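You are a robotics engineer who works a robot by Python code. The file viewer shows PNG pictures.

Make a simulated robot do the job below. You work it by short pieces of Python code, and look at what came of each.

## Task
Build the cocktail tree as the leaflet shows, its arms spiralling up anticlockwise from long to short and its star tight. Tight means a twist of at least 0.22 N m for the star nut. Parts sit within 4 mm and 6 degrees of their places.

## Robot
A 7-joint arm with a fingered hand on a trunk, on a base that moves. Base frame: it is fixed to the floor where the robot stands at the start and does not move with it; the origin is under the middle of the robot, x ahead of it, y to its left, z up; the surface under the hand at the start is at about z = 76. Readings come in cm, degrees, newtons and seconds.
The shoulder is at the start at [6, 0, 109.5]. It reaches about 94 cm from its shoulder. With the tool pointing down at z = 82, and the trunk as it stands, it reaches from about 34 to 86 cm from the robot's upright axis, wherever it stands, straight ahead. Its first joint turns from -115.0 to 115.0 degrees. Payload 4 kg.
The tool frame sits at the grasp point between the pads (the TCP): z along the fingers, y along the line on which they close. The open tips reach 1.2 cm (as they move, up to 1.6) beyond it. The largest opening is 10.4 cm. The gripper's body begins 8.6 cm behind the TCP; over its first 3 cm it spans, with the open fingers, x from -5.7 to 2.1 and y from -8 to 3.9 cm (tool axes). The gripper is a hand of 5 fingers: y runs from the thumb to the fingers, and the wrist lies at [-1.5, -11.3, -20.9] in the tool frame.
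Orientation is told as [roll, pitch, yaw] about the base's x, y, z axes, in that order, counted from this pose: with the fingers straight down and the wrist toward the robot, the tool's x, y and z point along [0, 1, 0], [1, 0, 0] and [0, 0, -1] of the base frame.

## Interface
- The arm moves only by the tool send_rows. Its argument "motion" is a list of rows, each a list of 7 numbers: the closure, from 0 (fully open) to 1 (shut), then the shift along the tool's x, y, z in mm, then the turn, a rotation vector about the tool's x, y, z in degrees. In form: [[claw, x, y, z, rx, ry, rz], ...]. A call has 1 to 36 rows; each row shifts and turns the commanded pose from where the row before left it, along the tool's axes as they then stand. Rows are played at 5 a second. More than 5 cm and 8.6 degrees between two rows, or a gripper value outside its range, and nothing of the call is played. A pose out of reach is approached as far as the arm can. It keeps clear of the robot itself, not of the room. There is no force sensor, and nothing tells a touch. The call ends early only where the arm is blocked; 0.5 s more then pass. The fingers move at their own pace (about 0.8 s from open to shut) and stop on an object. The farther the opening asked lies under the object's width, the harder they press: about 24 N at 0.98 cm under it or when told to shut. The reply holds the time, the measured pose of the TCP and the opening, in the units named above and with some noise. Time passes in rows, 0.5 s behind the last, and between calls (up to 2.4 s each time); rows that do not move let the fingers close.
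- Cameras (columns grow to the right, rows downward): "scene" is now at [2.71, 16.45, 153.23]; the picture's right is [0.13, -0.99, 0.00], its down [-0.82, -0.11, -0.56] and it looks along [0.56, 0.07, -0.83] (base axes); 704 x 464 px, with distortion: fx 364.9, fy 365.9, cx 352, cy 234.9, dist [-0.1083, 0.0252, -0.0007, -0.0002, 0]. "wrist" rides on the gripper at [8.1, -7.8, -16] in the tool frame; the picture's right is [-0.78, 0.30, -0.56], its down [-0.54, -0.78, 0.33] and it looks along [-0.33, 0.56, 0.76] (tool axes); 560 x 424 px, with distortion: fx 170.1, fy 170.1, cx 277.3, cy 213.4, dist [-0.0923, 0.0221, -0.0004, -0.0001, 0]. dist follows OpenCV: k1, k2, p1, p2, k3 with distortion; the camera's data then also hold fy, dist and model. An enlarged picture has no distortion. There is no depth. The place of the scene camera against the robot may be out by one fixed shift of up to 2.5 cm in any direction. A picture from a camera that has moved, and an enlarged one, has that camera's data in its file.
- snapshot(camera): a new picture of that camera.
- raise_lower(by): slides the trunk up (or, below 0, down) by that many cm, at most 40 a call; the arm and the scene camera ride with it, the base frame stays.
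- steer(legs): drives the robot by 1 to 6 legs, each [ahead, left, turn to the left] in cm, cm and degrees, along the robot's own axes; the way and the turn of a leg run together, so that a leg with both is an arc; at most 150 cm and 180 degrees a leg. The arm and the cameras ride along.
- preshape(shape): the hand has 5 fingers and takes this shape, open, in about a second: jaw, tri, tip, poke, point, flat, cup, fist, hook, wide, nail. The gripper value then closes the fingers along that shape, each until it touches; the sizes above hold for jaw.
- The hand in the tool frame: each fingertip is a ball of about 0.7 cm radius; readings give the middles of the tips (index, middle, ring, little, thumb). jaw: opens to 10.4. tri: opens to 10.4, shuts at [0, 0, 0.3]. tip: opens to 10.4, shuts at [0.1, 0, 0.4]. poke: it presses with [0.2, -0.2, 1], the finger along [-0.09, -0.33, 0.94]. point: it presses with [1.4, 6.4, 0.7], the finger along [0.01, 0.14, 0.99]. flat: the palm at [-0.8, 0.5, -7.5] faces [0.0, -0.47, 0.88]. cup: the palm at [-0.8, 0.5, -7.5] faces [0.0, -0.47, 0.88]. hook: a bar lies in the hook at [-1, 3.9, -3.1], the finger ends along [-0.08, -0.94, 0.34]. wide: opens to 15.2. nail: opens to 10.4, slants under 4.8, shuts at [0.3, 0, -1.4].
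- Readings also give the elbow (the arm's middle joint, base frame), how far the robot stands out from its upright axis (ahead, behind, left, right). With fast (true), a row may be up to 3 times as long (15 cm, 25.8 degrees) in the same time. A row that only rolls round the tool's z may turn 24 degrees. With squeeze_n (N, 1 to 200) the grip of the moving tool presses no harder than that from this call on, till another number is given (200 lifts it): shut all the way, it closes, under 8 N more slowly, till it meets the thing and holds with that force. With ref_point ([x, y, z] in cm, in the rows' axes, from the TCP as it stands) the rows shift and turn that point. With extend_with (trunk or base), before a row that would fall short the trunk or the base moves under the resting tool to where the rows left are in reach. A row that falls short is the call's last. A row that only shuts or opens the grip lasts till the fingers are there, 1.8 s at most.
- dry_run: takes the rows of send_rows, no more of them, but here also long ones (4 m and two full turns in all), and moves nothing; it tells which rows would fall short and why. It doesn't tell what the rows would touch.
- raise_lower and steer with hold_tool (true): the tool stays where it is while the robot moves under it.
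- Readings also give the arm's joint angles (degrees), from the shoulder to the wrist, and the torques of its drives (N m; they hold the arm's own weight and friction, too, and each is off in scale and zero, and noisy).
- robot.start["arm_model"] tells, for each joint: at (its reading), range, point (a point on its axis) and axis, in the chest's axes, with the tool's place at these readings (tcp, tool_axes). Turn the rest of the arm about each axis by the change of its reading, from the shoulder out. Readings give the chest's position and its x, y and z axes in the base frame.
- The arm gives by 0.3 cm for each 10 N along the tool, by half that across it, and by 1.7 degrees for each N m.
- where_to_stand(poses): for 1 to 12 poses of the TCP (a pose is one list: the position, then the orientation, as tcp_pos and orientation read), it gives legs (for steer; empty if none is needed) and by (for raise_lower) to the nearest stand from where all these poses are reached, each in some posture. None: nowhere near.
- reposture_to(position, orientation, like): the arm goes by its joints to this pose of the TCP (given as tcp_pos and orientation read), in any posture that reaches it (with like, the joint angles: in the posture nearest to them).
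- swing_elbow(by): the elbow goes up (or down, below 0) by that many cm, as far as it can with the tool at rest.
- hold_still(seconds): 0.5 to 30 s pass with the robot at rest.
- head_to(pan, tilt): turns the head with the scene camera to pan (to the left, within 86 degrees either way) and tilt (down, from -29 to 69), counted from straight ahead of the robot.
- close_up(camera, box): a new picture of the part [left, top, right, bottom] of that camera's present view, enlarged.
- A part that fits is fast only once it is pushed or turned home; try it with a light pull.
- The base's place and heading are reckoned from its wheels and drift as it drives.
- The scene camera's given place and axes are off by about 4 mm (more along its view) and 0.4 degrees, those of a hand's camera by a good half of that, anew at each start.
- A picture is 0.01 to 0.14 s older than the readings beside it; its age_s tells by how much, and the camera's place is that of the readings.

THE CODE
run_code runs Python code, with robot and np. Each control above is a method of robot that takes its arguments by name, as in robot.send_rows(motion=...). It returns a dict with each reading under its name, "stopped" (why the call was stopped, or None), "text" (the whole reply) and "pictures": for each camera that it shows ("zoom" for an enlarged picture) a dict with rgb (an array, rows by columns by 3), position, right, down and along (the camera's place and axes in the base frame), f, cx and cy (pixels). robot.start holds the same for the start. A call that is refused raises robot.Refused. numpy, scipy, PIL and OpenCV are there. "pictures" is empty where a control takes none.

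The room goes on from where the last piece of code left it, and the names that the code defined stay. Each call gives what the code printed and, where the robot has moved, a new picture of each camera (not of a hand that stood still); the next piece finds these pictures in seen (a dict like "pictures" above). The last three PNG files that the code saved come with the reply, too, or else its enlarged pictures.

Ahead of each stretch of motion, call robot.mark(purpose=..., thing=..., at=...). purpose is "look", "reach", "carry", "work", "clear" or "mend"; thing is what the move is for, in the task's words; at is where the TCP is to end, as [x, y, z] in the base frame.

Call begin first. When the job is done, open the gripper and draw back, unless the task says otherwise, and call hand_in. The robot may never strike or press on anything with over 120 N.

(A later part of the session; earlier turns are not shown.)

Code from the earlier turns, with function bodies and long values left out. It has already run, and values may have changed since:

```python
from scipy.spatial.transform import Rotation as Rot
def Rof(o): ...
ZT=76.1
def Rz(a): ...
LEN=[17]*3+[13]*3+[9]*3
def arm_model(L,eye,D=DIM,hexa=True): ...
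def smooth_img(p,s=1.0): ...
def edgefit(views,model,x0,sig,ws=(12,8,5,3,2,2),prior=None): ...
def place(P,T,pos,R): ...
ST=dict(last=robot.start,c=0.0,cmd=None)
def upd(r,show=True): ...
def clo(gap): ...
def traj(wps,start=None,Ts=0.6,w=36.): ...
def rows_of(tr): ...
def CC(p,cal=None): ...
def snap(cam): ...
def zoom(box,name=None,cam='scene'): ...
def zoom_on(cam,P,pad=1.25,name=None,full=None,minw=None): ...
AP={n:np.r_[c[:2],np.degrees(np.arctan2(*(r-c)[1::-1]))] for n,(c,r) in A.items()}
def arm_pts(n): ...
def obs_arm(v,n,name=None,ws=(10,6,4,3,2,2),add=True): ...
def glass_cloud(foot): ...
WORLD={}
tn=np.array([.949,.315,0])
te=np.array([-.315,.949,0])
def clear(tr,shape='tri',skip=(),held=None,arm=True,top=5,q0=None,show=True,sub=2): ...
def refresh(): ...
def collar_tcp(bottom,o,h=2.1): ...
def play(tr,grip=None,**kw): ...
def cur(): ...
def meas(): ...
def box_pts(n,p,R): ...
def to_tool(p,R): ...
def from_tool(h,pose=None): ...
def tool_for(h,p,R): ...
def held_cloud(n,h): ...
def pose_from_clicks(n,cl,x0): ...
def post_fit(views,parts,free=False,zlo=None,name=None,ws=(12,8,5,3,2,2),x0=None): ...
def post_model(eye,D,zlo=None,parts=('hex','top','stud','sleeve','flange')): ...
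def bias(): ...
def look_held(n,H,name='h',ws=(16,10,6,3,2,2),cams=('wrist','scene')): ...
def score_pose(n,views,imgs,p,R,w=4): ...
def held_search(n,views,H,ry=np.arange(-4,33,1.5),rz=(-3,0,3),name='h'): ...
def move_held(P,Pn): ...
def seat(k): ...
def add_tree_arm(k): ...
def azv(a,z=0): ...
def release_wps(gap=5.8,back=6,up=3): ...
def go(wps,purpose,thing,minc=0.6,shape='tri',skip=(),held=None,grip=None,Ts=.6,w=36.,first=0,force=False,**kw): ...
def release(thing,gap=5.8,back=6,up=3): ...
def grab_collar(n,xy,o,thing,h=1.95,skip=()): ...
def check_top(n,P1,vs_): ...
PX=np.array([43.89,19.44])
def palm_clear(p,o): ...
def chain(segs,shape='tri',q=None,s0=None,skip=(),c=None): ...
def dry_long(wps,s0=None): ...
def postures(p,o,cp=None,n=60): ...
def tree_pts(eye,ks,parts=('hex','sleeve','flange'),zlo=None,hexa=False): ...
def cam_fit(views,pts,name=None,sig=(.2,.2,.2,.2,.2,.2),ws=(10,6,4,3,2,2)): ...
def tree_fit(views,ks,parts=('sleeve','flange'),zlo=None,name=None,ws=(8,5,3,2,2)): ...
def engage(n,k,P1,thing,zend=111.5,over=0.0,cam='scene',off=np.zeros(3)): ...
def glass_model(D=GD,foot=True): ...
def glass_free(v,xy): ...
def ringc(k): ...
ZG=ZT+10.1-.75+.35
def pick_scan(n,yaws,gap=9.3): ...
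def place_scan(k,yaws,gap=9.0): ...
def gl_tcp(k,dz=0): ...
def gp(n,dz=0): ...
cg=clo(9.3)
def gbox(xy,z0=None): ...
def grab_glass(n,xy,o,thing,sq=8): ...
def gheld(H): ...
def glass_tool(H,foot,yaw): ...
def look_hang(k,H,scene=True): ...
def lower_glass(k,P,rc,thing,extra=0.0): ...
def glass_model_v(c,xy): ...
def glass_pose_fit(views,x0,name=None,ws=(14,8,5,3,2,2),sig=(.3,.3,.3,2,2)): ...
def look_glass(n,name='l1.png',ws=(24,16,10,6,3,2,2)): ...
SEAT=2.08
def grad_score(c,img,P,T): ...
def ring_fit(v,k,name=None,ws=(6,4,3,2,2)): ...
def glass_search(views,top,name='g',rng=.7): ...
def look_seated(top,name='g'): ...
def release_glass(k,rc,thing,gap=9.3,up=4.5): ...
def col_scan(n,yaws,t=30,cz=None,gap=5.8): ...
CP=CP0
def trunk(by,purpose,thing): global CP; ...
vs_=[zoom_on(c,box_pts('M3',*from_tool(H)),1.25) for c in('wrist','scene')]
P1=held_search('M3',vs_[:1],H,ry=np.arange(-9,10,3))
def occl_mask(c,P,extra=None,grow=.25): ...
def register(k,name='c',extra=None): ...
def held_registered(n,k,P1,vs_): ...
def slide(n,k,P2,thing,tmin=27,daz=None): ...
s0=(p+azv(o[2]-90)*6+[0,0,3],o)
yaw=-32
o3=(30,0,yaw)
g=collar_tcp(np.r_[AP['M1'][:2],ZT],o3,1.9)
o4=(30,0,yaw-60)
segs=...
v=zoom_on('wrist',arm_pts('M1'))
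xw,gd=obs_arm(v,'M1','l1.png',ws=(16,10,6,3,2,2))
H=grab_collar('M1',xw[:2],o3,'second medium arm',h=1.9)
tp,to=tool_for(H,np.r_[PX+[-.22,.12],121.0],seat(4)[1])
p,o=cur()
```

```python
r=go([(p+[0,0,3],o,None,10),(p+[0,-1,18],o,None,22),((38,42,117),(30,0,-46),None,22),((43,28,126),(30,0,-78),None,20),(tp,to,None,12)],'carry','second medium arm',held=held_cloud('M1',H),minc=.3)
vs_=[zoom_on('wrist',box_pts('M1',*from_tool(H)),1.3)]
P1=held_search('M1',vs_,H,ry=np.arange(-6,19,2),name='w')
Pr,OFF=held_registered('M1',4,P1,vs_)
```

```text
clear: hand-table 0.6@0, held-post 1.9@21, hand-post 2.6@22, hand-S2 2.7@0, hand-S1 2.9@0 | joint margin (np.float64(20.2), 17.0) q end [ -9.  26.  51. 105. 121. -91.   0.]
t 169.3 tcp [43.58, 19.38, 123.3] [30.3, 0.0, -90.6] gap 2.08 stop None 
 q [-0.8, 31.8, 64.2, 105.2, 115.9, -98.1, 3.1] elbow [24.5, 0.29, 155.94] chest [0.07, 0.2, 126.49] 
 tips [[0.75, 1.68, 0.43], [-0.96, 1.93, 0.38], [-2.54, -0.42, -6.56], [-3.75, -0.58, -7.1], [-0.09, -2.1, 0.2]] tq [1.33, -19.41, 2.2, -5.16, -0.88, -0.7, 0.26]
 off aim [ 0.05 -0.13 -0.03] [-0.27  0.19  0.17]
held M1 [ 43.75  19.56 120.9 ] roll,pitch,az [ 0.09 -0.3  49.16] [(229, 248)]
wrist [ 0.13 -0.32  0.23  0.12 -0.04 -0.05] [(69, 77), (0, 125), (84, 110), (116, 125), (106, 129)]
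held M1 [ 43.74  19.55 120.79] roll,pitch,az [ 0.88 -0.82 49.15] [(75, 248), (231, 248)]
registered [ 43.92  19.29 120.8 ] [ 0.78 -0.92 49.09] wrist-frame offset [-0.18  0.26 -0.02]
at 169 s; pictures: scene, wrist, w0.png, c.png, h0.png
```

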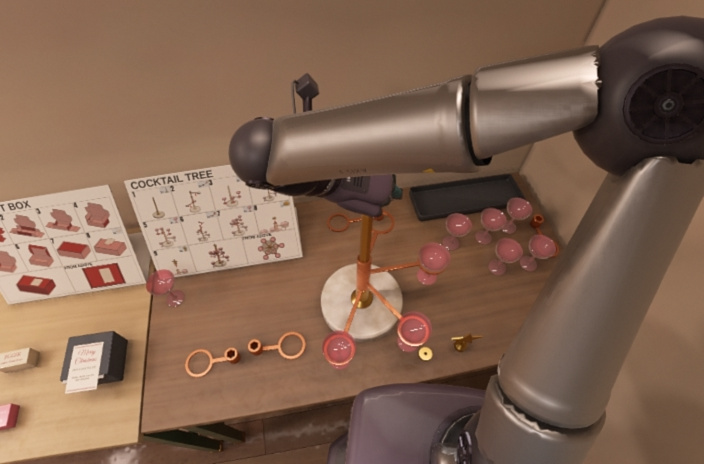

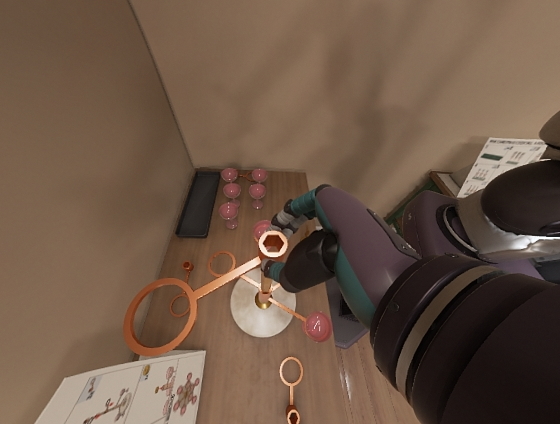

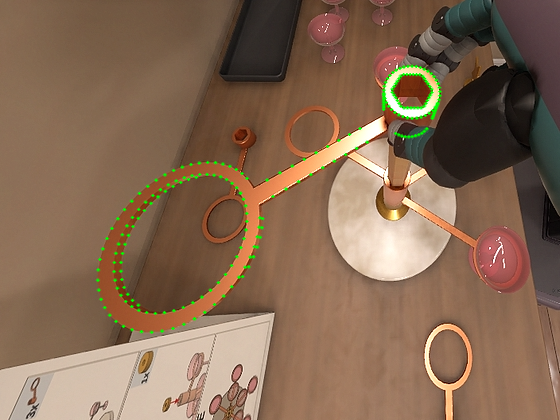

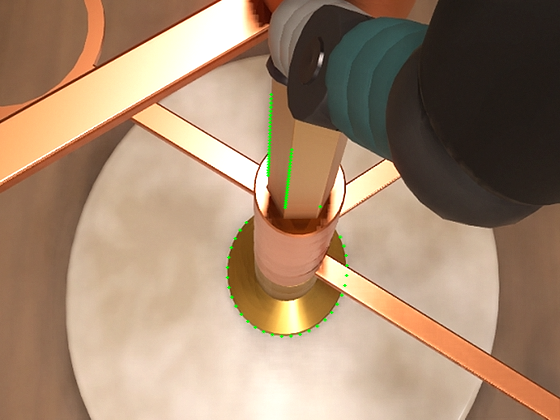

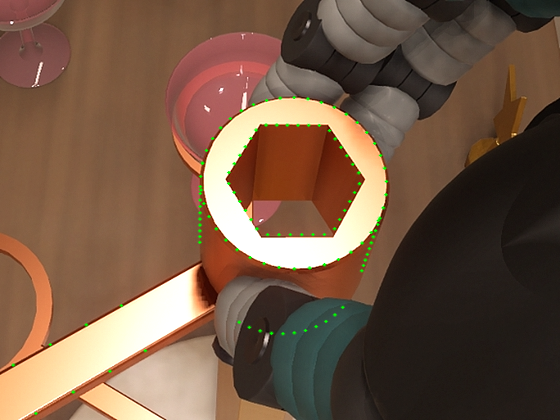

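```python
Pr=(np.array([43.95,19.35,120.85]),Rot.from_euler('xyz',[.4,-.6,49.1],degrees=True).as_matrix());OFF=np.array([-.2,.2,0])
P2=engage('M1',4,Pr,'second medium arm',cam='wrist',off=OFF)
```

```text
(array([ 43.47,  19.63, 120.48]), array([ 30.49,  -0.9 , -91.07])) (array([ 43.47,  19.63, 113.98]), array([ 30.49,  -0.9 , -91.07]))
t 172.3 tcp [43.69, 19.69, 114.09] [30.3, -0.8, -91.2] gap 2.08 stop None 
 q [-7.4, 43.6, 56.7, 108.7, 108.9, -94.3, 15.3] elbow [29.68, 2.92, 151.88] chest [0.16, 0.1, 126.63] 
 tips [[0.75, 1.68, 0.43], [-0.96, 1.93, 0.38], [-2.54, -0.42, -6.56], [-3.75, -0.58, -7.1], [-0.09, -2.1, 0.2]] tq [0.52, -21.38, 2.45, -4.11, -0.93, -0.62, 0.26]
 off aim [0.22 0.06 0.11] [-0.19  0.1  -0.13]
held M1 [ 43.65  19.69 111.54] roll,pitch,az [ 0.04  0.15 47.81] [(194, 248)]
at 172 s; pictures: scene, wrist, h0.png
```

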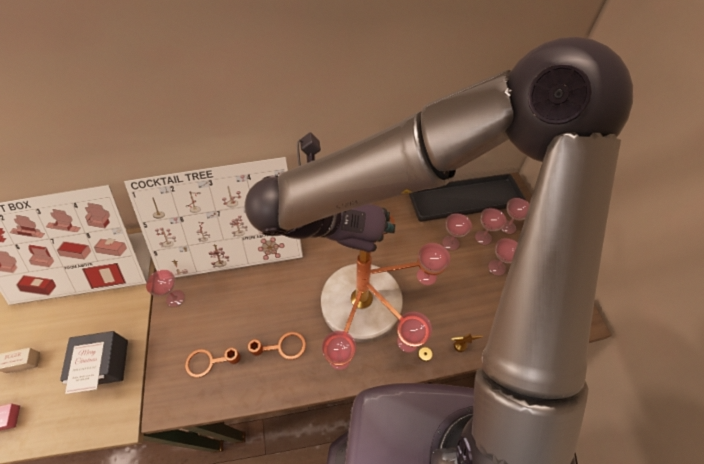

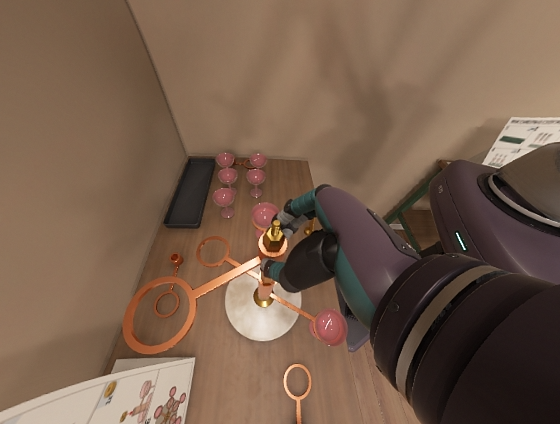

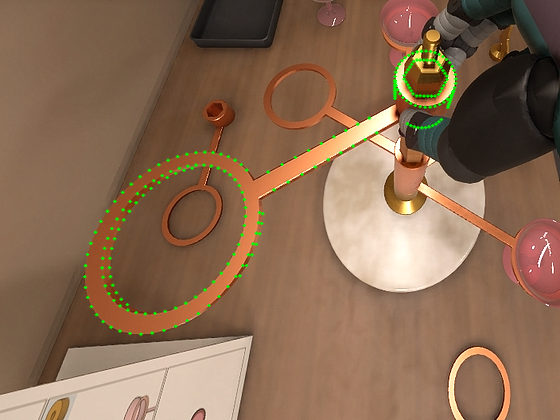

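```python
slide('M1',4,P2,'second medium arm')
p,o=cur();s0=(p+azv(o[2]-90)*6+[0,0,3],o)
o3=(28,0,22);g=collar_tcp(np.r_[AP['M2'][:2],ZT],o3,1.9)
segs=[[((37,13,108),(15,0,-70),None,16),((46,2,108),(15,0,-30),None,22),((64,6,106),(25,0,10),None,22),(g+[0,0,24],o3,None,22),(g+[0,0,14],o3,None,22)]]
q=chain(segs,s0=s0,c=clo(5.8));dry_long([s0]+segs[0]);
keep=ST['last']['chest position'];CP0=CP.copy();CP=CP0-[0,0,8];ST['last']['chest position']=list(CP)
q=chain([([(g,o3,None,10)],('M2',))],q=q,s0=(g+[0,0,6],np.array(o3)),c=clo(5.8))
CP=CP0;ST['last']['chest position']=keep
chain([([(g+[0,0,26],o3,None,20),((60,17,124),o3,None,20),((*PX,123.3),o3,None,20)],('M2',)),([((*PX,106),o3,None,12)],('post','T4'))],q=q,s0=(g+[0,0,8],np.array(o3)),c=clo(2.2));
```

```text
palm 1.9 dz 11.64 daz 1.0
clear: hand-H1 12.0@9, hand-H2 13.4@9, hand-H0 15.2@9, hand-marble 21.6@9, hand-table 24.7@9 | joint margin (np.float64(21.2), 0.0) q end [-20.  55.  39. 108. 103. -82.  26.]
t 176.9 tcp [43.45, 19.57, 102.45] [30.6, -0.4, -90.3] gap 2.13 stop None 
 q [-13.2, 58.6, 47.3, 109.0, 97.8, -88.4, 27.1] elbow [35.09, 6.74, 144.67] chest [0.14, 0.11, 126.65] 
 tips [[0.75, 1.68, 0.43], [-0.96, 1.9, 0.47], [-2.54, -0.42, -6.56], [-3.75, -0.58, -7.1], [-0.09, -2.1, 0.2]] tq [0.63, -21.03, 2.02, -1.5, 0.08, -0.3, 0.05]
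 off aim [-0.02 -0.06  0.11] [ 0.11  0.5  -0.22]
24 rows q2min 33 margin 15 err 0.0 elbow [ 41.  -2. 132.] clear: hand-wallB 4.0@24, hand-T4 4.6@0, hand-post 4.6@0 | joint margin (np.float64(14.7), 9.0) q end [  7.  83.  23.  48.  34.  31. -47.]
every row is in reach
6 rows q2min 82 margin 38 err 0.0 elbow [ 41.  -2. 118.] clear: hand-table 0.7@6, hand-wallB 4.0@1.5, fore-H2 4.0@6 | joint margin (np.float64(38.5), 6.0) q end [  3.  91.  17.  40.  43.  32. -54.]
18 rows q2min 6 margin 24 err 0.0 elbow [ 10.  -1. 161.] clear: hand-post 2.9@18, hand-wallB 4.8@0, hand-T3 8.1@0 | joint margin (np.float64(24.1), 18.0) q end [ 13.   6.  23. 120.  58.  33. -48.]
11 rows q2min 6 margin 24 err 0.0 elbow [ 25.  -4. 155.] clear: hand-T3 4.4@11, hand-T2 7.8@11, hand-T1 11.2@11 | joint margin (np.float64(24.0), 0.0) q end [  11.   34.   22.  126.  114.   23. -118.]
at 177 s; pictures: scene, wrist, l2.png
```

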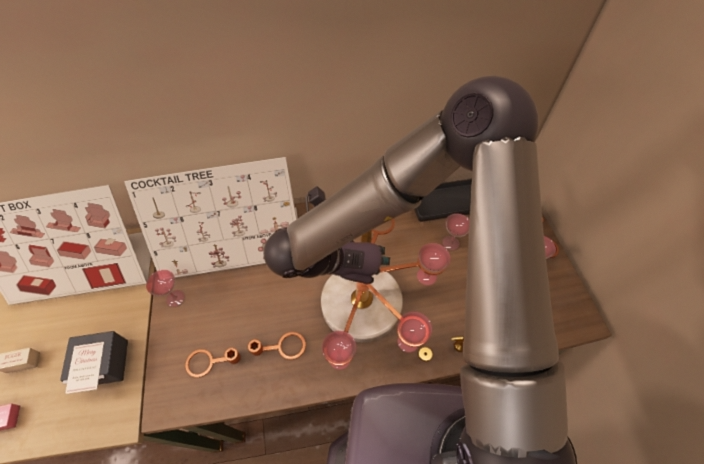

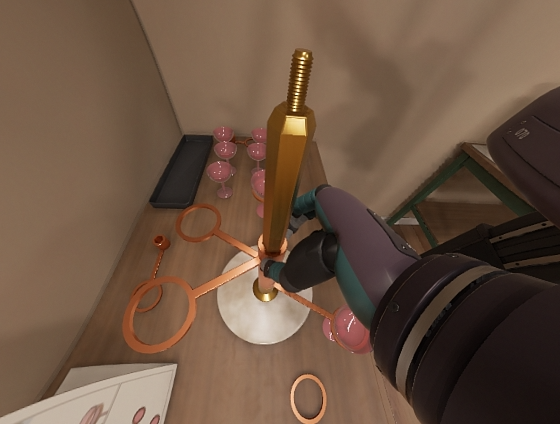

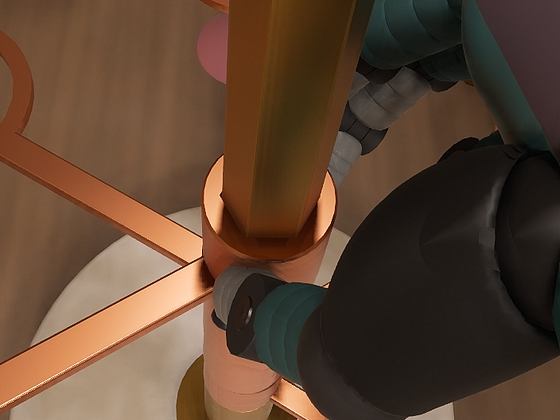

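```python
release('second medium arm')
r=go([((37,13,108),(15,0,-70),None,16),((46,2,108),(15,0,-30),None,22),((64,6,106),(25,0,10),None,22),(g+[-1,-1,23],o3,None,22),(g+[0,0,14],o3,None,20)],'reach','third medium arm',w=40)
keep=ST['last']['chest position'];ST['last']['chest position']=list(np.array(keep)-[0,0,8])
clear(np.array([np.r_[g+[0,0,6],o3,ST['c']],np.r_[g,o3,ST['c']]]),skip=('M2',),top=6);ST['last']['chest position']=keep
```

```text
t 179.4 tcp [37.59, 19.55, 105.24] [30.5, -0.8, -90.3] gap 5.86 stop None 
 q [-15.6, 53.8, 51.9, 116.3, 104.7, -91.1, 33.1] elbow [33.31, 7.55, 147.16] chest [0.14, 0.12, 126.63] 
 tips [[0.74, 3.62, 0.43], [-0.85, 3.62, 0.38], [-2.49, -0.7, -5.5], [-3.62, -0.83, -6.25], [-0.05, -3.82, 0.28]] tq [1.03, -22.39, 2.47, -2.03, -0.09, -0.89, 0.03]
 off aim [ 0.12 -0.08 -0.1 ] [ 0.01  0.1  -0.22]
clear: hand-wallB 4.0@22, hand-T4 4.6@0, hand-post 4.6@0, hand-T3 6.5@0, hand-T2 9.3@0 | joint margin (np.float64(14.6), 8.0) q end [  7.  83.  23.  48.  34.  31. -47.]
t 184.4 tcp [74.01, 17.69, 92.24] [28.2, -0.1, 21.9] gap 5.86 stop None 
 q [4.2, 81.2, 16.2, 49.3, 44.4, 32.1, -52.3] elbow [40.64, -2.58, 131.79] chest [0.32, -0.01, 126.56] 
 tips [[0.74, 3.62, 0.43], [-0.82, 3.6, 0.38], [-2.49, -0.7, -5.5], [-3.62, -0.83, -6.25], [-0.05, -3.82, 0.28]] tq [1.35, -35.34, 1.47, -5.42, 0.63, -0.07, 0.06]
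 off aim [ 0.02  0.25 -0.06] [ 0.2 -0.1 -0.1]
clear: hand-table 0.7@1, hand-wallB 4.1@0, fore-H2 4.1@1, hand-T3 4.4@1, hand-G3 5.3@1, fore-G3 5.8@1 | joint margin (np.float64(39.3), 1.0) q end [  3.  90.  17.  41.  44.  32. -55.]
at 184 s; pictures: scene, wrist
```

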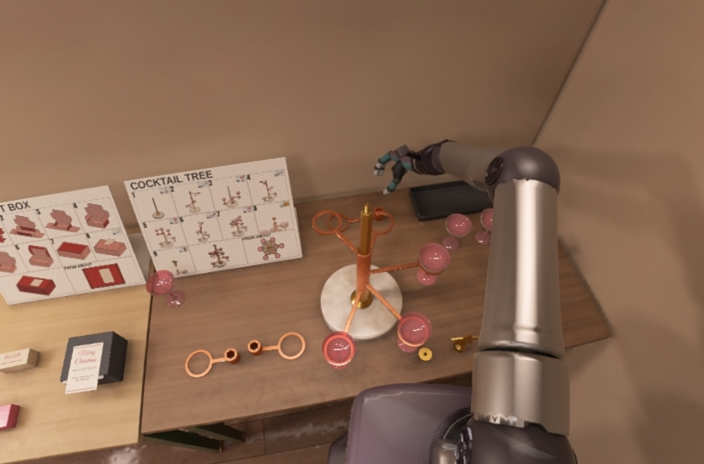

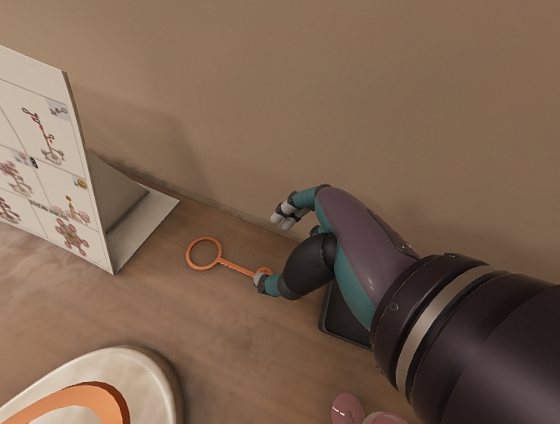

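```python
t0=np.array([74.6,4.6,0]);WORLD['tray']=np.array([t0+tn*a-te*b+[0,0,z] for a in np.arange(-.5,12,.7) for b in np.arange(-.5,31,.7) for z in(78.6,) if min(a,b)<.3 or a>11 or b>30])
def play(tr,grip=None,settle=3,**kw):
    rows=rows_of(tr) if tr is not None else []
    if grip is not None: rows+= [[rows[-1][0] if rows else ST['c'],0,0,0,0,0,0]]*(1 if rows else 0)+[[grip,0,0,0,0,0,0]]*(1+settle)
    assert len(rows)<=36,len(rows)
    r=robot.send_rows(motion=rows,**kw); ST['c']=rows[-1][0]; upd(r)
    if tr is not None: ST['cmd']=tr[-1][:6].copy()
    print(' off aim',*bias()); return r
trunk(-8,'reach','third medium arm')
v=zoom_on('wrist',arm_pts('M2'));xw,gd=obs_arm(v,'M2','l1.png',ws=(16,10,6,3,2,2));print(xw,gd,AP['M2'])
```

```text
t 185.8 tcp [74.04, 17.69, 84.48] [28.2, -0.1, 21.9] gap 5.86 stop None 
 q [3.8, 81.1, 15.4, 49.2, 45.5, 32.4, -52.7] elbow [40.39, -2.22, 123.82] chest [0.24, 0.03, 118.43] 
 tips [[0.74, 3.62, 0.43], [-0.82, 3.6, 0.38], [-2.49, -0.7, -5.5], [-3.62, -0.83, -6.25], [-0.05, -3.82, 0.28]] tq [0.92, -35.73, 0.98, -5.8, 0.49, 0.06, 0.15]
bias (array([0.05, 0.25, 0.18]), array([ 0.2, -0.1, -0.1]))
[ 73.94  17.64 108.24  76.06] 0.86 [ 73.92  17.63 108.19]
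at 186 s; pictures: scene, wrist, l1.png
```

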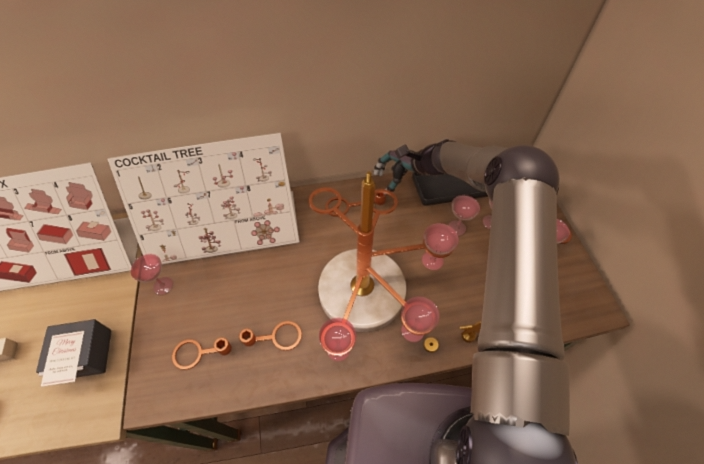

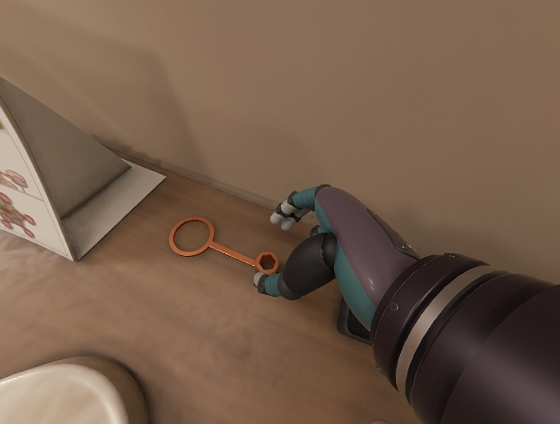

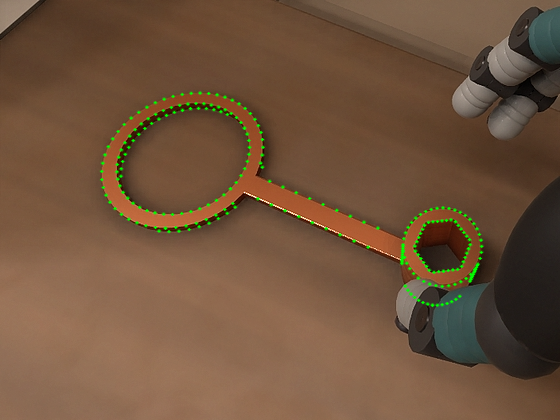

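```python
H=grab_collar('M2',xw[:2],o3,'third medium arm',h=1.85)
trunk(13,'carry','third medium arm')
vs_=[zoom_on('wrist',box_pts('M2',*from_tool(H)),1.35)]
P1=held_search('M2',vs_,H,ry=np.arange(-6,31,2),name='w');print(to_tool(*P1))
```

```text
clear: hand-table 0.6@6, fore-H2 4.0@6, hand-wallB 4.1@1, hand-T3 4.4@5.5, hand-tray 4.5@6 | joint margin (np.float64(39.0), 6.0) q end [  3.  90.  16.  41.  45.  32. -55.]
t 190.0 tcp [73.95, 17.55, 78.12] [28.1, -0.1, 21.9] gap 2.39 stop None 
 q [3.5, 90.3, 16.6, 41.4, 45.0, 32.1, -55.2] elbow [40.88, -2.18, 118.37] chest [0.24, 0.02, 118.47] 
 tips [[0.9, 1.78, 0.32], [-0.92, 1.63, 0.38], [-2.38, -0.66, -6.29], [-3.63, -0.79, -6.99], [0.0, -2.16, 0.32]] tq [0.65, -36.88, 1.17, -5.32, 0.61, 0.1, 0.23]
 off aim [-0.03  0.26 -0.01] [ 0.1 -0.1 -0.1]
held M2 [73.85 17.8  76.12] roll,pitch,az [  0.11   0.27 107.49] [(235, 259)]
in hand [-0.71 -0.    1.89] [ 0.48  0.   -0.88]
t 192.2 tcp [74.01, 17.64, 91.0] [28.0, -0.1, 22.0] gap 1.97 stop None 
 q [3.3, 89.7, 15.7, 42.0, 46.3, 32.1, -55.6] elbow [40.45, -2.35, 131.65] chest [0.32, 0.16, 131.2] 
 tips [[1.03, 1.86, 0.38], [-0.81, 1.52, 0.45], [-2.49, -0.34, -6.56], [-3.76, -0.61, -7.07], [0.1, -2.05, 0.37]] tq [1.18, -38.76, 1.63, -5.77, 0.89, 0.08, 0.19]
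bias (array([ 0.03,  0.35, -0.13]), array([ 0. , -0.1,  0. ]))
held M2 [73.82 17.98 88.92] roll,pitch,az [  0.97   2.93 105.78] [(242, 259)]
(array([-0.63, -0.05,  2.02]), array([[ 0.85,  0.11,  0.51],
       [ 0.11, -0.99,  0.02],
       [ 0.51,  0.03, -0.86]]))
at 192 s; pictures: scene, wrist, w0.png
```

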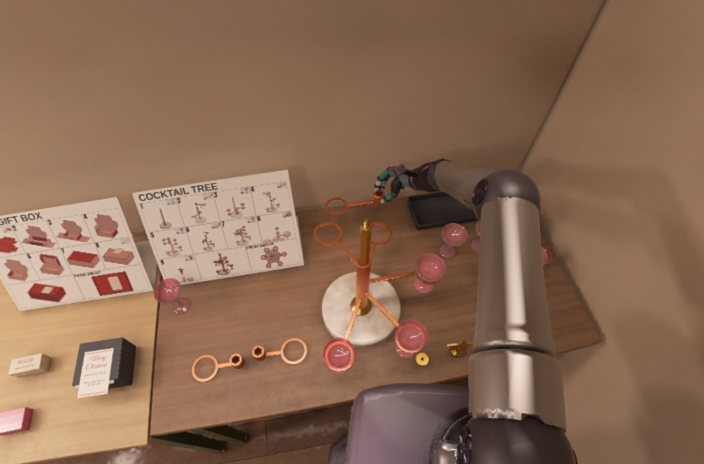

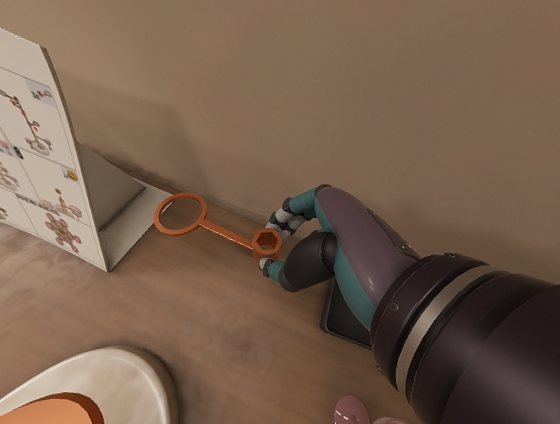

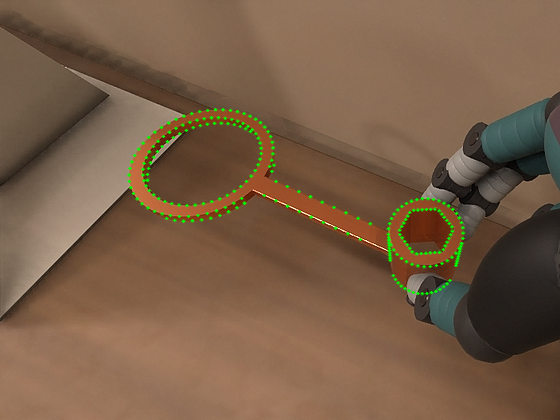

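```python
H=to_tool(*P1);tp,to=tool_for(H,np.r_[PX,121.0],seat(5)[1]);tp=tp-.5*bias()[0];print(tp,to)
p,o=cur()
r=go([(p+[-1,0,17],o,None,22),((60,17,124),to,None,22),((48,19,125),to,None,20),(tp,to,None,12)],'carry','third medium arm',held=held_cloud('M2',H))
vs_=[zoom_on(c,box_pts('M2',*from_tool(H)),1.3) for c in('wrist','scene')]
P1=held_search('M2',vs_,H,ry=np.arange(-4,13,2),name='w')
P1,xp=check_top('M2',P1,vs_)
```

```text
[ 44.09  18.82 123.12] [30.81 -1.38 25.01]
clear: held-post 2.1@17, hand-post 2.5@17, hand-wallB 5.4@0, held-wallB 7.0@0, held-leaflet 9.3@5 | joint margin (np.float64(29.4), 17.0) q end [ 22.  15.  30. 123.  69.  31. -67.]
t 196.0 tcp [44.18, 18.94, 123.13] [31.1, -1.6, 25.1] gap 1.93 stop None 
 q [23.7, 16.4, 32.2, 122.4, 69.4, 30.4, -67.9] elbow [15.05, -4.26, 165.06] chest [0.2, 0.05, 131.58] 
 tips [[0.89, 1.81, 0.43], [-0.81, 1.52, 0.45], [-2.49, -0.34, -6.56], [-3.76, -0.61, -7.07], [0.03, -1.93, 0.32]] tq [0.96, -15.22, 0.62, -5.71, 0.77, 0.42, 0.21]
 off aim [0.09 0.12 0.01] [ 0.29 -0.22  0.09]
held M2 [ 43.92  19.47 121.19] roll,pitch,az [  0.68  -0.54 107.11] [(225, 259), (232, 264)]
held M2 [ 43.99  19.48 121.09] roll,pitch,az [  0.56  -0.62 107.15] [(237, 264)]
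held M2 [ 43.95  19.46 121.16] roll,pitch,az [  0.48  -0.37 107.  ] [(78, 259), (95, 264), (236, 264)]
post [43.88 19.45 48.84] [(88, 116)]
at 196 s; pictures: scene, wrist, w1.png, h0.png, h1.png
```

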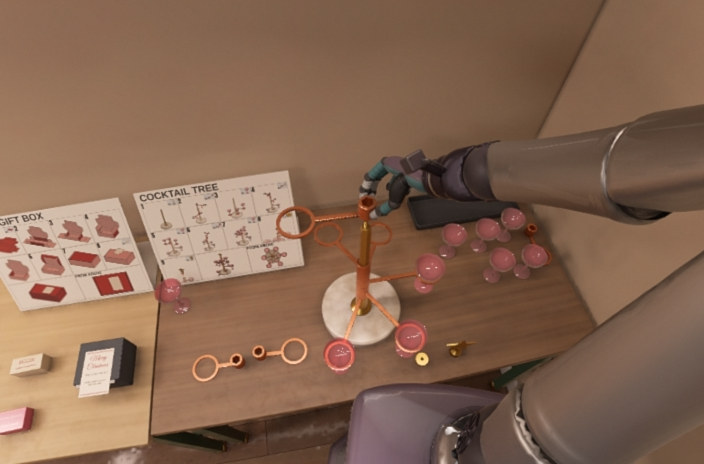

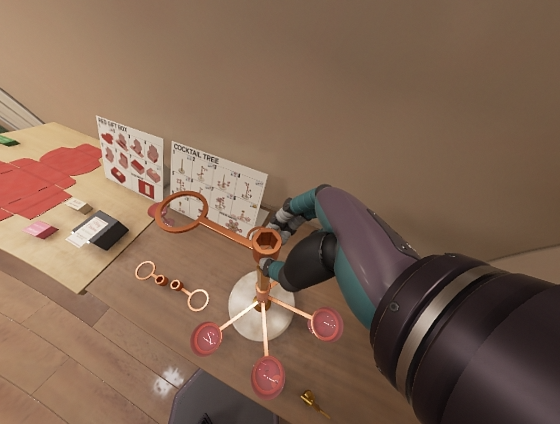

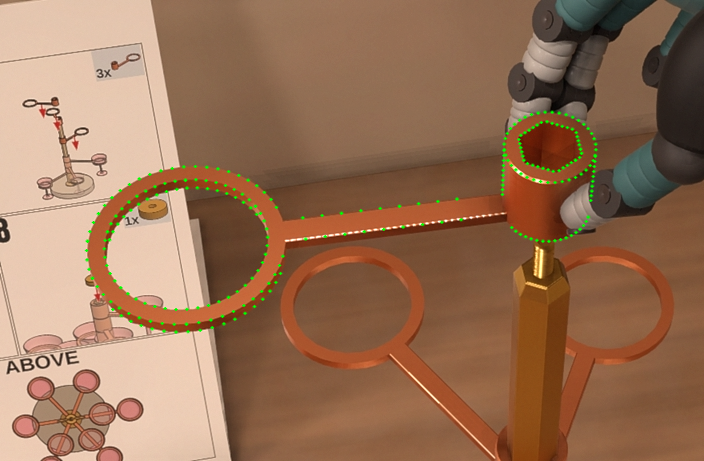

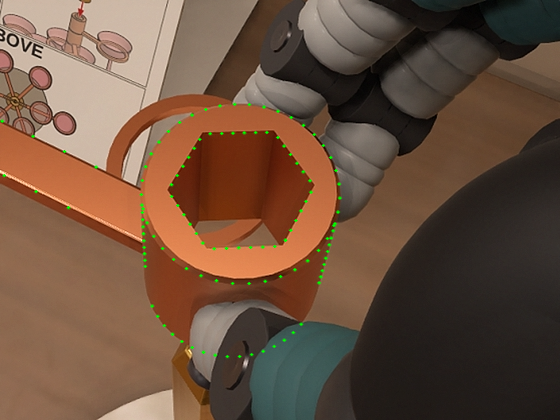

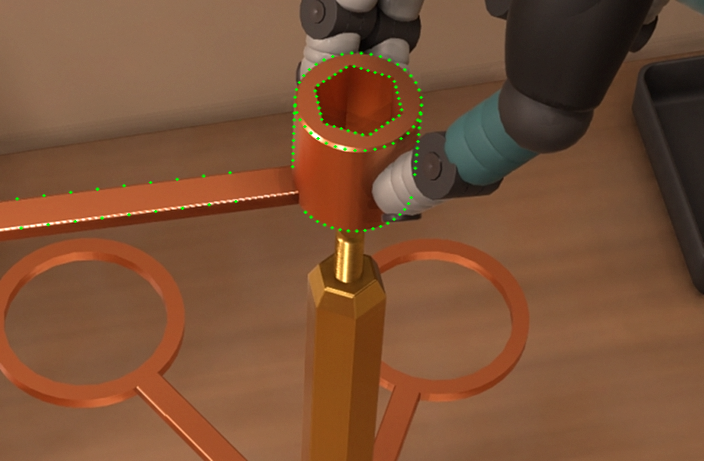

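```python
def check_tree(ks,gl=()):
    for k in ks:
        p,R=seat(k);v=zoom_on('scene',box_pts('L' if LEN[k]==17 else 'M' if LEN[k]==13 else 'S',p,R),1.15);c=CC(v)
        P,T=arm_model(LEN[k],R.T@(c['position']-p),hexa=False);m=(P[:,0]>2.4)&((P[:,0]<LEN[k]-3.4) if k in gl else True);P,T=P[m],T[m]
        img=smooth_img(v,1.5);a0=max((grad_score(c,img,*place(P,T,p,R@Rz(a))),a) for a in np.arange(-3,3.1,.25))[1]
        x,info=edgefit([v],lambda x,i,ref:(c,*place(P,T,p+[0,0,x[1]],R@Rz(x[0]))),[a0,0],[2,.1],ws=(4,3,2));print('arm',k,'az off, dz',x,info,end=' ')
        if k in gl:
            top=p+R@Rz(x[0])@[LEN[k],0,.47+SEAT];v=zoom_on('scene',gbox(top[:2],top[2]-10.1),1.3);glass_search([v],top,name=None,rng=.4)
        else: print()
check_tree(range(5),gl=(0,1,2))
def thread_on(n,k,P1,thing):
    Rs=seat(k)[1];zs=seat(k)[0][2]
    a=move_held(P1,(np.r_[PX,118.0],Rs));w=[(*a,None,5),(a[0]-[0,0,2.2],a[1],None,3)]
    if zs<113: w+=[(a[0]-[0,0,118-zs-1.5],a[1],None,10)]
    w+=[(a[0]-[0,0,118-zs+.22],a[1],None,4)]
    fp=dict(clear(traj(w),top=99,show=False))['fore','post'];assert fp[0]>1,fp
    r=go(w,'carry',thing,skip=('post',)+tuple('T%d'%j for j in range(k)),Ts=.4,w=14);add_tree_arm(k)
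    zoom_on('scene',np.array([[*PX,zs-6],[*PX,zs+7]]),name='l1.png');zoom([225,200,325,290],'l2.png','wrist')
thread_on('M2',5,(P1[0]+[.02,0,0],P1[1]),'third medium arm')
```

```text
arm 0 az off, dz [-0.74  0.02] [(22, 26)] glass foot [27.26 22.93 78.93] rim [27.25 22.82 89.03] tilt [-0.01 -0.65] [(71, 84)]
arm 1 az off, dz [-0.13  0.01] [(23, 26)] glass foot [32.69  6.77 82.45] rim [32.6   6.73 92.55] tilt [-0.54 -0.24] [(73, 84)]
arm 2 az off, dz [-0.32  0.12] [(25, 26)] glass foot [49.51  3.34 85.71] rim [49.4   3.33 95.81] tilt [-0.64 -0.03] [(72, 84)]
arm 3 az off, dz [ 0.38 -0.04] [(105, 144)] 
arm 4 az off, dz [-0.36 -0.05] [(126, 145)] 
clear: hand-H2 11.9@17, hand-H1 16.7@17, hand-H0 19.7@17, fore-H2 22.2@17, hand-marble 24.6@17 | joint margin (np.float64(27.9), 10.0) q end [  16.   48.   23.  122.  114.   27. -132.]
t 199.7 tcp [44.11, 18.89, 105.69] [30.6, -1.7, 26.7] gap 1.99 stop None 
 q [18.7, 48.3, 26.4, 122.0, 114.3, 25.2, -132.8] elbow [30.92, -8.53, 154.67] chest [0.24, 0.0, 131.4] 
 tips [[0.8, 1.76, 0.4], [-0.77, 1.45, 0.31], [-2.49, -0.34, -6.56], [-3.76, -0.61, -7.07], [0.14, -1.99, 0.26]] tq [0.11, -17.9, 1.01, 0.03, -0.27, 0.14, 0.05]
 off aim [0.11 0.08 0.4 ] [ 0.23  0.11 -0.12]
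at 200 s; pictures: scene, wrist, l1.png, l2.png
```

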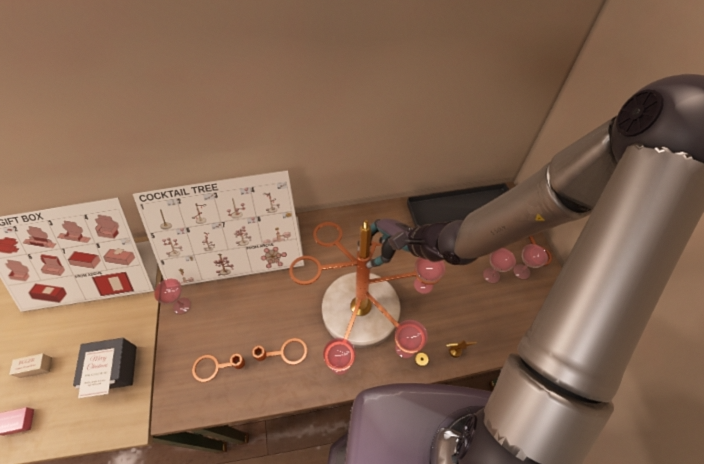

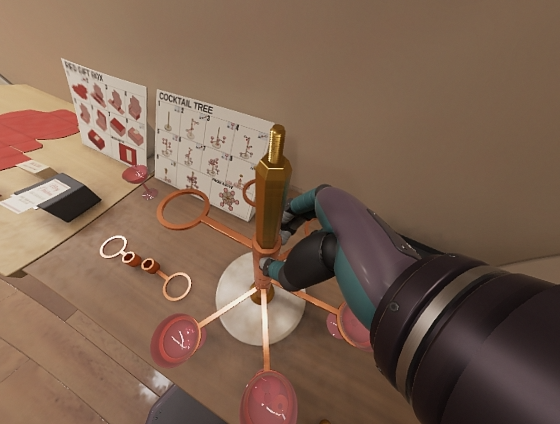

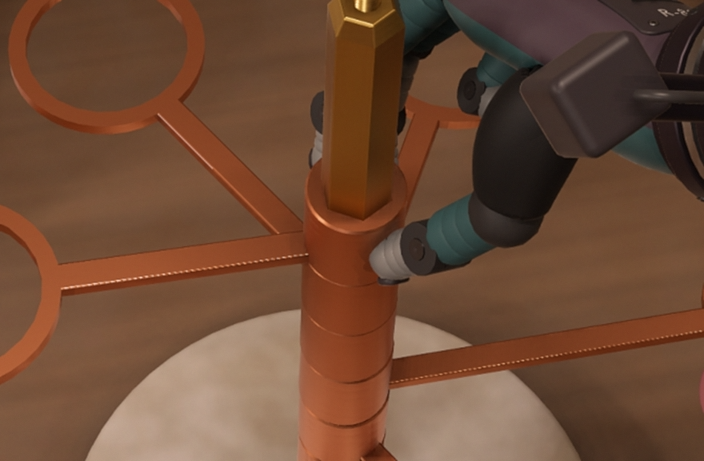

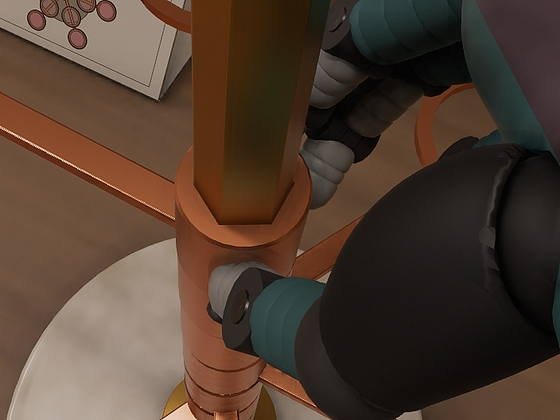

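```python
Y=range(-75,106,15)
for n in('G7','G6','G5','G3','G4','G9'): pick_scan(n,Y)
for k in (3,4,5):
    place_scan(k,Y);WORLD['H%d'%k]=glass_cloud(ringc(k)-[0,0,10.1-SEAT])
for k in (3,4,5): WORLD.pop('H%d'%k)
```

```text
G7 -75:0.6/x -60:0.2/15 -45:0.5/26 -30:1.3/30 -15:2.6/29 0:4.0/21 15:3.8/x 30:3.9/x 45:4.2/x 60:2.1/x 75:0.4/x 90:-0.5/x 105:-0.7/x
G6 -75:0.1/57 -60:0.5/62 -45:1.5/65 -30:2.8/66 -15:4.2/64 0:3.7/58 15:3.6/52 30:3.5/43 45:3.3/29 60:1.7/x 75:0.1/x 90:-0.8/x 105:-1.0/x
G5 -75:0.1/40 -60:0.1/49 -45:-0.0/55 -30:0.6/58 -15:1.8/58 0:1.3/56 15:0.8/50 30:1.0/42 45:1.8/29 60:2.9/x 75:1.6/x 90:0.8/x 105:0.6/x
G3 -75:0.8/52 -60:0.7/61 -45:1.2/65 -30:2.3/70 -15:2.7/72 0:2.8/71 15:3.3/68 30:4.0/62 45:4.3/55 60:3.7/46 75:2.4/33 90:1.4/13 105:0.9/x
G4 -75:0.1/63 -60:0.1/68 -45:0.8/70 -30:2.0/68 -15:1.6/69 0:0.8/72 15:0.7/59 30:0.6/53 45:1.1/54 60:2.2/49 75:1.4/37 90:0.5/23 105:0.2/x
G9 -75:6.6/x -60:7.9/x -45:6.8/x -30:5.9/x -15:5.2/x 0:4.8/x 15:4.8/x 30:4.7/x 45:5.0/x 60:5.5/x 75:5.9/x 90:6.1/x 105:6.6/x
ring 3 [56.64 16.91 97.22] -75:3.5/55 -60:2.5/54 -45:0.1/53 -30:-2.5/53 -15:-3.5/48 0:-1.1/46 15:-0.4/46 30:-2.2/47 45:-1.1/51 60:2.0/56 75:4.0/62 90:3.3/69 105:3.2/57
ring 4 [ 52.45  29.22 100.62] -75:4.1/41 -60:4.0/45 -45:4.3/44 -30:4.0/44 -15:3.5/44 0:3.0/49 15:1.0/49 30:-0.8/49 45:-1.1/50 60:0.4/54 75:0.3/59 90:-1.6/66 105:-0.3/65
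ring 5 [ 39.7   31.75 104.02] -75:4.7/32 -60:4.7/32 -45:4.7/33 -30:4.2/32 -15:4.1/28 0:4.0/24 15:4.3/32 30:5.1/32 45:4.8/32 60:3.6/34 75:2.3/38 90:1.3/43 105:1.1/49
at 200 s; pictures: none, as the robot has not moved
```

```python
p,o=cur();s0=(p+azv(o[2]-90)*6+[0,0,3],o);a7=(0,0,2);b3=(0,0,76);a6=(0,0,10);b4=(0,0,-12);a9=(0,0,55);b5=(0,0,35)
q=chain([[((56,2,108),(18,0,18),clo(7),22),(gp('G7',15.5),a7,cg,22)]],s0=s0,c=clo(5.8))
keep=ST['last']['chest position'];CP0=CP.copy();CP=CP0-[0,0,12];ST['last']['chest position']=list(CP)
q=chain([([(gp('G7'),a7,None,10)],('G7',)),([(gp('G7',14),a7,None,20),((68,-2,110),(0,0,40),None,22),(gl_tcp(3,11.5)+[1,-2,0],b3,None,22),(gl_tcp(3),b3,None,10)],('G7','T3')),
 [(gl_tcp(3,8),b3,None,20),((62,-8,104),(0,0,45),None,22),(gp('G6',12),a6,None,22),(gp('G6',3.5),a6,None,22)]],q=q,s0=(gp('G7',3.5),np.array(a7)),c=cg)
WORLD['H3']=glass_cloud(ringc(3)-[0,0,10.1-SEAT])
q=chain([([(gp('G6'),a6,None,10),(gp('G6',14),a6,None,20),((63,5,114),(0,0,5),None,22),((60,22,115),b4,None,22),(gl_tcp(4,11),b4,None,22),(gl_tcp(4),b4,None,10)],('G6','T4')),
 [(gl_tcp(4,10),b4,None,20),((46,42,112),(0,0,5),None,22),(gp('G9',14),a9,None,22),(gp('G9',3.5),a9,None,22)],([(gp('G9'),a9,None,10)],('G9',))],q=q,s0=(gp('G6',3.5),np.array(a6)),c=cg)
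WORLD.pop('H3');CP=CP0;ST['last']['chest position']=keep
```

```text
14 rows q2min 45 margin 34 err 0.0 elbow [ 38. -11. 140.] clear: hand-T5 4.6@0, hand-post 4.8@0, hand-T4 6.4@0 | joint margin (np.float64(33.8), 0.0) q end [ 19.  76. -13.  46.  51.  32. -58.]
5 rows q2min 76 margin 41 err 0.0 elbow [ 39. -12. 125.] clear: hand-G5 4.2@5, hand-G6 4.2@5, hand-tray 6.4@5 | joint margin (np.float64(40.5), 5.0) q end [ 20.  80. -12.  43.  52.  31. -59.]
24 rows q2min 35 margin 41 err 0.0 elbow [ 31.  -0. 144.] clear: hand-T4 3.9@24, hand-G5 4.2@0, hand-G6 4.2@0 | joint margin (np.float64(40.5), 0.0) q end [   2.   45.   12.   90.   43.   40. -102.]
18 rows q2min 37 margin 55 err 0.0 elbow [ 32. -17. 135.] clear: hand-T3 2.0@0, hand-G6 2.5@18, hand-T4 3.9@0 | joint margin (np.float64(54.7), 5.0) q end [ 35.  64.  -0.  71.  59.  30. -93.]
29 rows q2min 28 margin 30 err 0.0 elbow [ 11.  27. 141.] clear: hand-T5 3.4@29, hand-G7 4.1@3, hand-post 4.5@28.5 | joint margin (np.float64(30.4), 23.0) q end [-77.  49. -52.  97.  16.  25.  44.]
19 rows q2min 43 margin 23 err 0.0 elbow [ 16.  33. 123.] clear: hand-T4 2.0@0, hand-G9 2.5@19, hand-T5 3.4@0 | joint margin (np.float64(23.8), 7.0) q end [-71.  83. -16.  31.   9.  31.  13.]
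5 rows q2min 84 margin 26 err 0.0 elbow [ 17.  33. 121.] clear: hand-leaflet 5.3@5, hand-table 8.6@5, hand-S1 14.8@5 | joint margin (np.float64(25.6), 5.0) q end [-72.  88. -23.  28.  17.  30.  11.]
at 200 s; pictures: none, as the robot has not moved
```

```python
release('third medium arm')
r=go([((56,2,108),(18,0,18),clo(7),22),(gp('G7',15.5),a7,cg,22)],'reach','fourth glass')
trunk(-12,'reach','fourth glass')
xg=look_glass('G7')
WV=[zoom([330,60,560,300],None,'wrist'),snap('wrist')]
v=zoom_on('wrist',arm_pts('S3'),name='l2.png')
```

```text
t 202.7 tcp [46.57, 13.47, 108.32] [30.4, -2.0, 26.7] gap 5.83 stop None 
 q [28.1, 45.1, 27.8, 118.5, 87.2, 25.6, -110.4] elbow [27.68, -11.62, 156.35] chest [0.2, -0.02, 131.44] 
 tips [[0.84, 3.57, 0.43], [-0.76, 3.75, 0.49], [-2.44, -0.75, -5.56], [-3.59, -0.82, -6.25], [0.03, -3.77, 0.33]] tq [0.86, -20.62, 1.81, -2.98, 0.3, 0.56, 0.05]
 off aim [-0.14  0.01  0.03] [ 0.03 -0.19 -0.12]
clear: hand-T5 4.6@0, hand-post 4.8@0, hand-T4 6.4@0, hand-T3 9.0@0, hand-wallR 9.2@14 | joint margin (np.float64(33.9), 0.0) q end [ 19.  76. -14.  46.  52.  32. -58.]
t 206.0 tcp [75.83, -23.85, 101.14] [0.5, 0.1, 2.1] gap 9.26 stop None 
 q [18.7, 76.0, -13.5, 45.6, 51.9, 32.8, -58.5] elbow [38.25, -10.92, 139.49] chest [0.3, -0.01, 131.42] 
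 tips [[0.84, 5.39, 0.37], [-0.94, 5.2, 0.39], [-2.44, -0.75, -5.56], [-3.59, -0.82, -6.25], [0.02, -5.41, 0.31]] tq [1.11, -36.36, -1.19, -6.34, 0.51, -0.43, 0.08]
 off aim [ 0.11  0.28 -0.15] [0.5 0.1 0.1]
t 208.2 tcp [75.9, -23.84, 89.32] [0.4, 0.0, 2.1] gap 9.26 stop None 
 q [18.1, 76.3, -15.1, 45.6, 54.3, 33.1, -59.4] elbow [38.35, -10.63, 127.92] chest [0.3, 0.07, 119.73] 
 tips [[0.84, 5.39, 0.37], [-0.94, 5.2, 0.39], [-2.44, -0.75, -5.56], [-3.59, -0.82, -6.25], [0.02, -5.41, 0.31]] tq [0.68, -35.97, -1.66, -6.55, 0.53, -0.33, 0.09]
bias (array([0.18, 0.29, 0.03]), array([0.4, 0. , 0.1]))
G7 [ 75.69 -23.95  76.18] [(62, 84)] stored [ 75.72 -24.13]
at 208 s; pictures: scene, wrist, l1.png, l2.png
```

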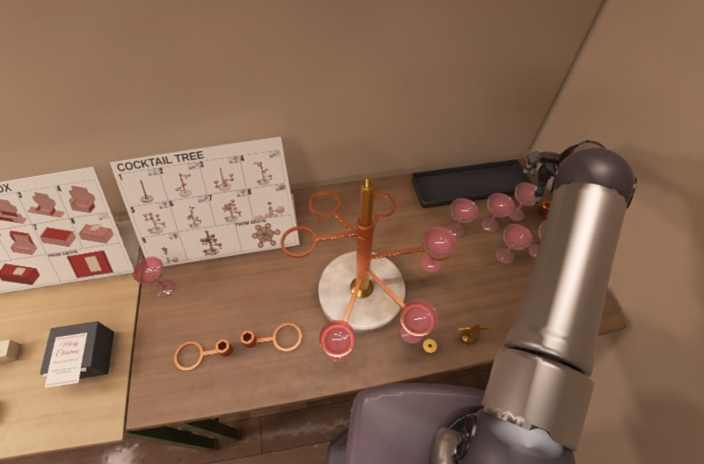

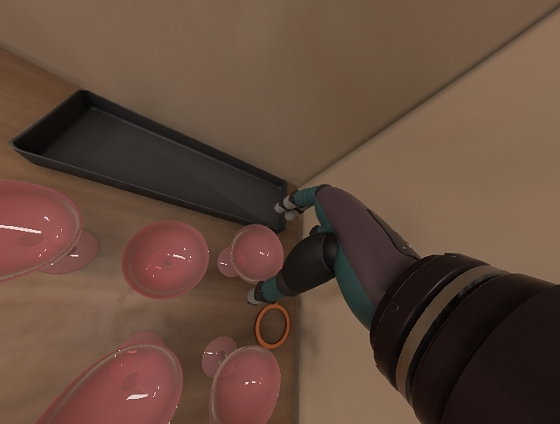

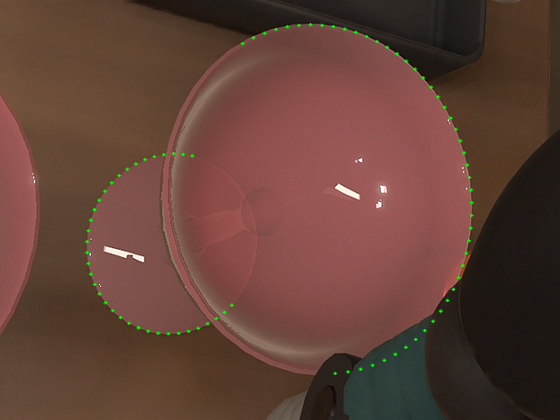

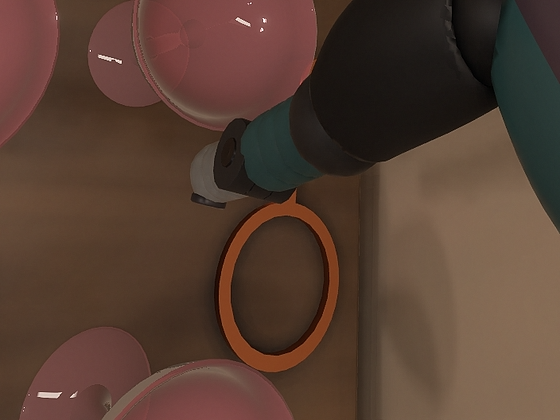

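```python
def grab_glass(n,xy,o,thing,sq=8):
    b,bo=bias();g=np.r_[xy,ZG]-Rof(o)@[0,-.03,0]-0.8*b;o=np.array(o)-0.7*bo*[1,1,0]
    r=go([(g+[0,0,2.2],o,None,8),(g,o,None,6)],'reach',thing,skip=(n,),grip=1.0,Ts=.4,minc=.3,squeeze_n=sq)
    x0=(np.r_[xy,ZT],np.eye(3));v=zoom_on('wrist',gbox(xy),1.15)
    P=glass_pose_fit([v],x0,name=None,sig=(.3,.3,.05,.4,.4));H=to_tool(*P);WORLD.pop(n);print('in hand',H[0],H[1][:,2]);return H
H=grab_glass('G7',xg[:2],a7,'fourth glass')
tp,to=glass_tool(H,ringc(3)+[0,0,1.0],76);p,o=cur()
r=go([(p+[0,0,3],o,None,10),(p+[0,0,14],o,None,20),((68,-2,110),(0,0,40),None,22),(tp+[1,-2,2.5],to,None,20),(tp,to,None,8)],'carry','fourth glass',held=gheld(H))
P,rc=look_hang(3,H)
```

```text
clear: hand-G6 4.0@5, hand-G5 4.2@5, hand-tray 6.5@5, hand-G4 6.6@5, hand-S3 8.4@5 | joint margin (np.float64(41.7), 5.0) q end [ 19.  80. -14.  44.  55.  30. -61.]
t 211.8 tcp [75.5, -23.89, 85.68] [0.0, 0.1, 2.1] gap 6.54 stop None 
 q [18.9, 80.2, -13.4, 43.8, 54.6, 30.6, -61.3] elbow [38.51, -11.04, 125.65] chest [0.32, 0.06, 119.75] 
 tips [[0.89, 3.94, 0.37], [-0.81, 3.95, 0.38], [-2.44, -0.66, -6.28], [-3.57, -0.64, -6.81], [-0.04, -4.16, 0.3]] tq [0.98, -38.16, -1.35, -6.62, 0.49, -0.36, 0.14]
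 off aim [-0.07  0.29 -0.08] [0.28 0.1  0.1 ]
glass foot [ 75.66 -24.15  76.17] rim [ 75.71 -24.09  86.27] tilt [0.28 0.37] [(61, 84)]
in hand [-0.27  0.17  9.51] [ 0.01  0.   -1.  ]
clear: held-T3 1.4@21, held-G5 2.8@0, held-S3 4.5@1.5, hand-G5 4.6@0, held-tray 5.0@2.5 | joint margin (np.float64(41.8), 0.0) q end [ -1.  36.   7.  89.  42.  50. -95.]
t 217.1 tcp [56.41, 16.91, 107.89] [0.5, -0.2, 76.0] gap 6.5 stop None 
 q [-2.7, 35.2, 5.0, 88.3, 42.8, 51.1, -95.5] elbow [26.2, 0.92, 148.1] chest [0.28, 0.15, 119.43] 
 tips [[0.89, 3.94, 0.37], [-0.9, 3.85, 0.41], [-2.53, -0.62, -6.53], [-3.73, -0.45, -6.98], [-0.04, -4.16, 0.3]] tq [1.29, -26.61, -0.04, -6.57, 0.76, 0.12, 0.16]
 off aim [0.02 0.14 0.16] [ 0.14 -0.01  0.  ]
ring 3 off [0.2  0.13 0.03] [(90, 131)]
glass foot [56.52 16.94 98.19] rim [ 56.73  16.91 108.29] tilt [ 1.15 -0.16] [(30, 84), (57, 84)]
foot - ring [-0.32 -0.11  0.94]
at 217 s; pictures: scene, wrist, l1.png, l2.png
```

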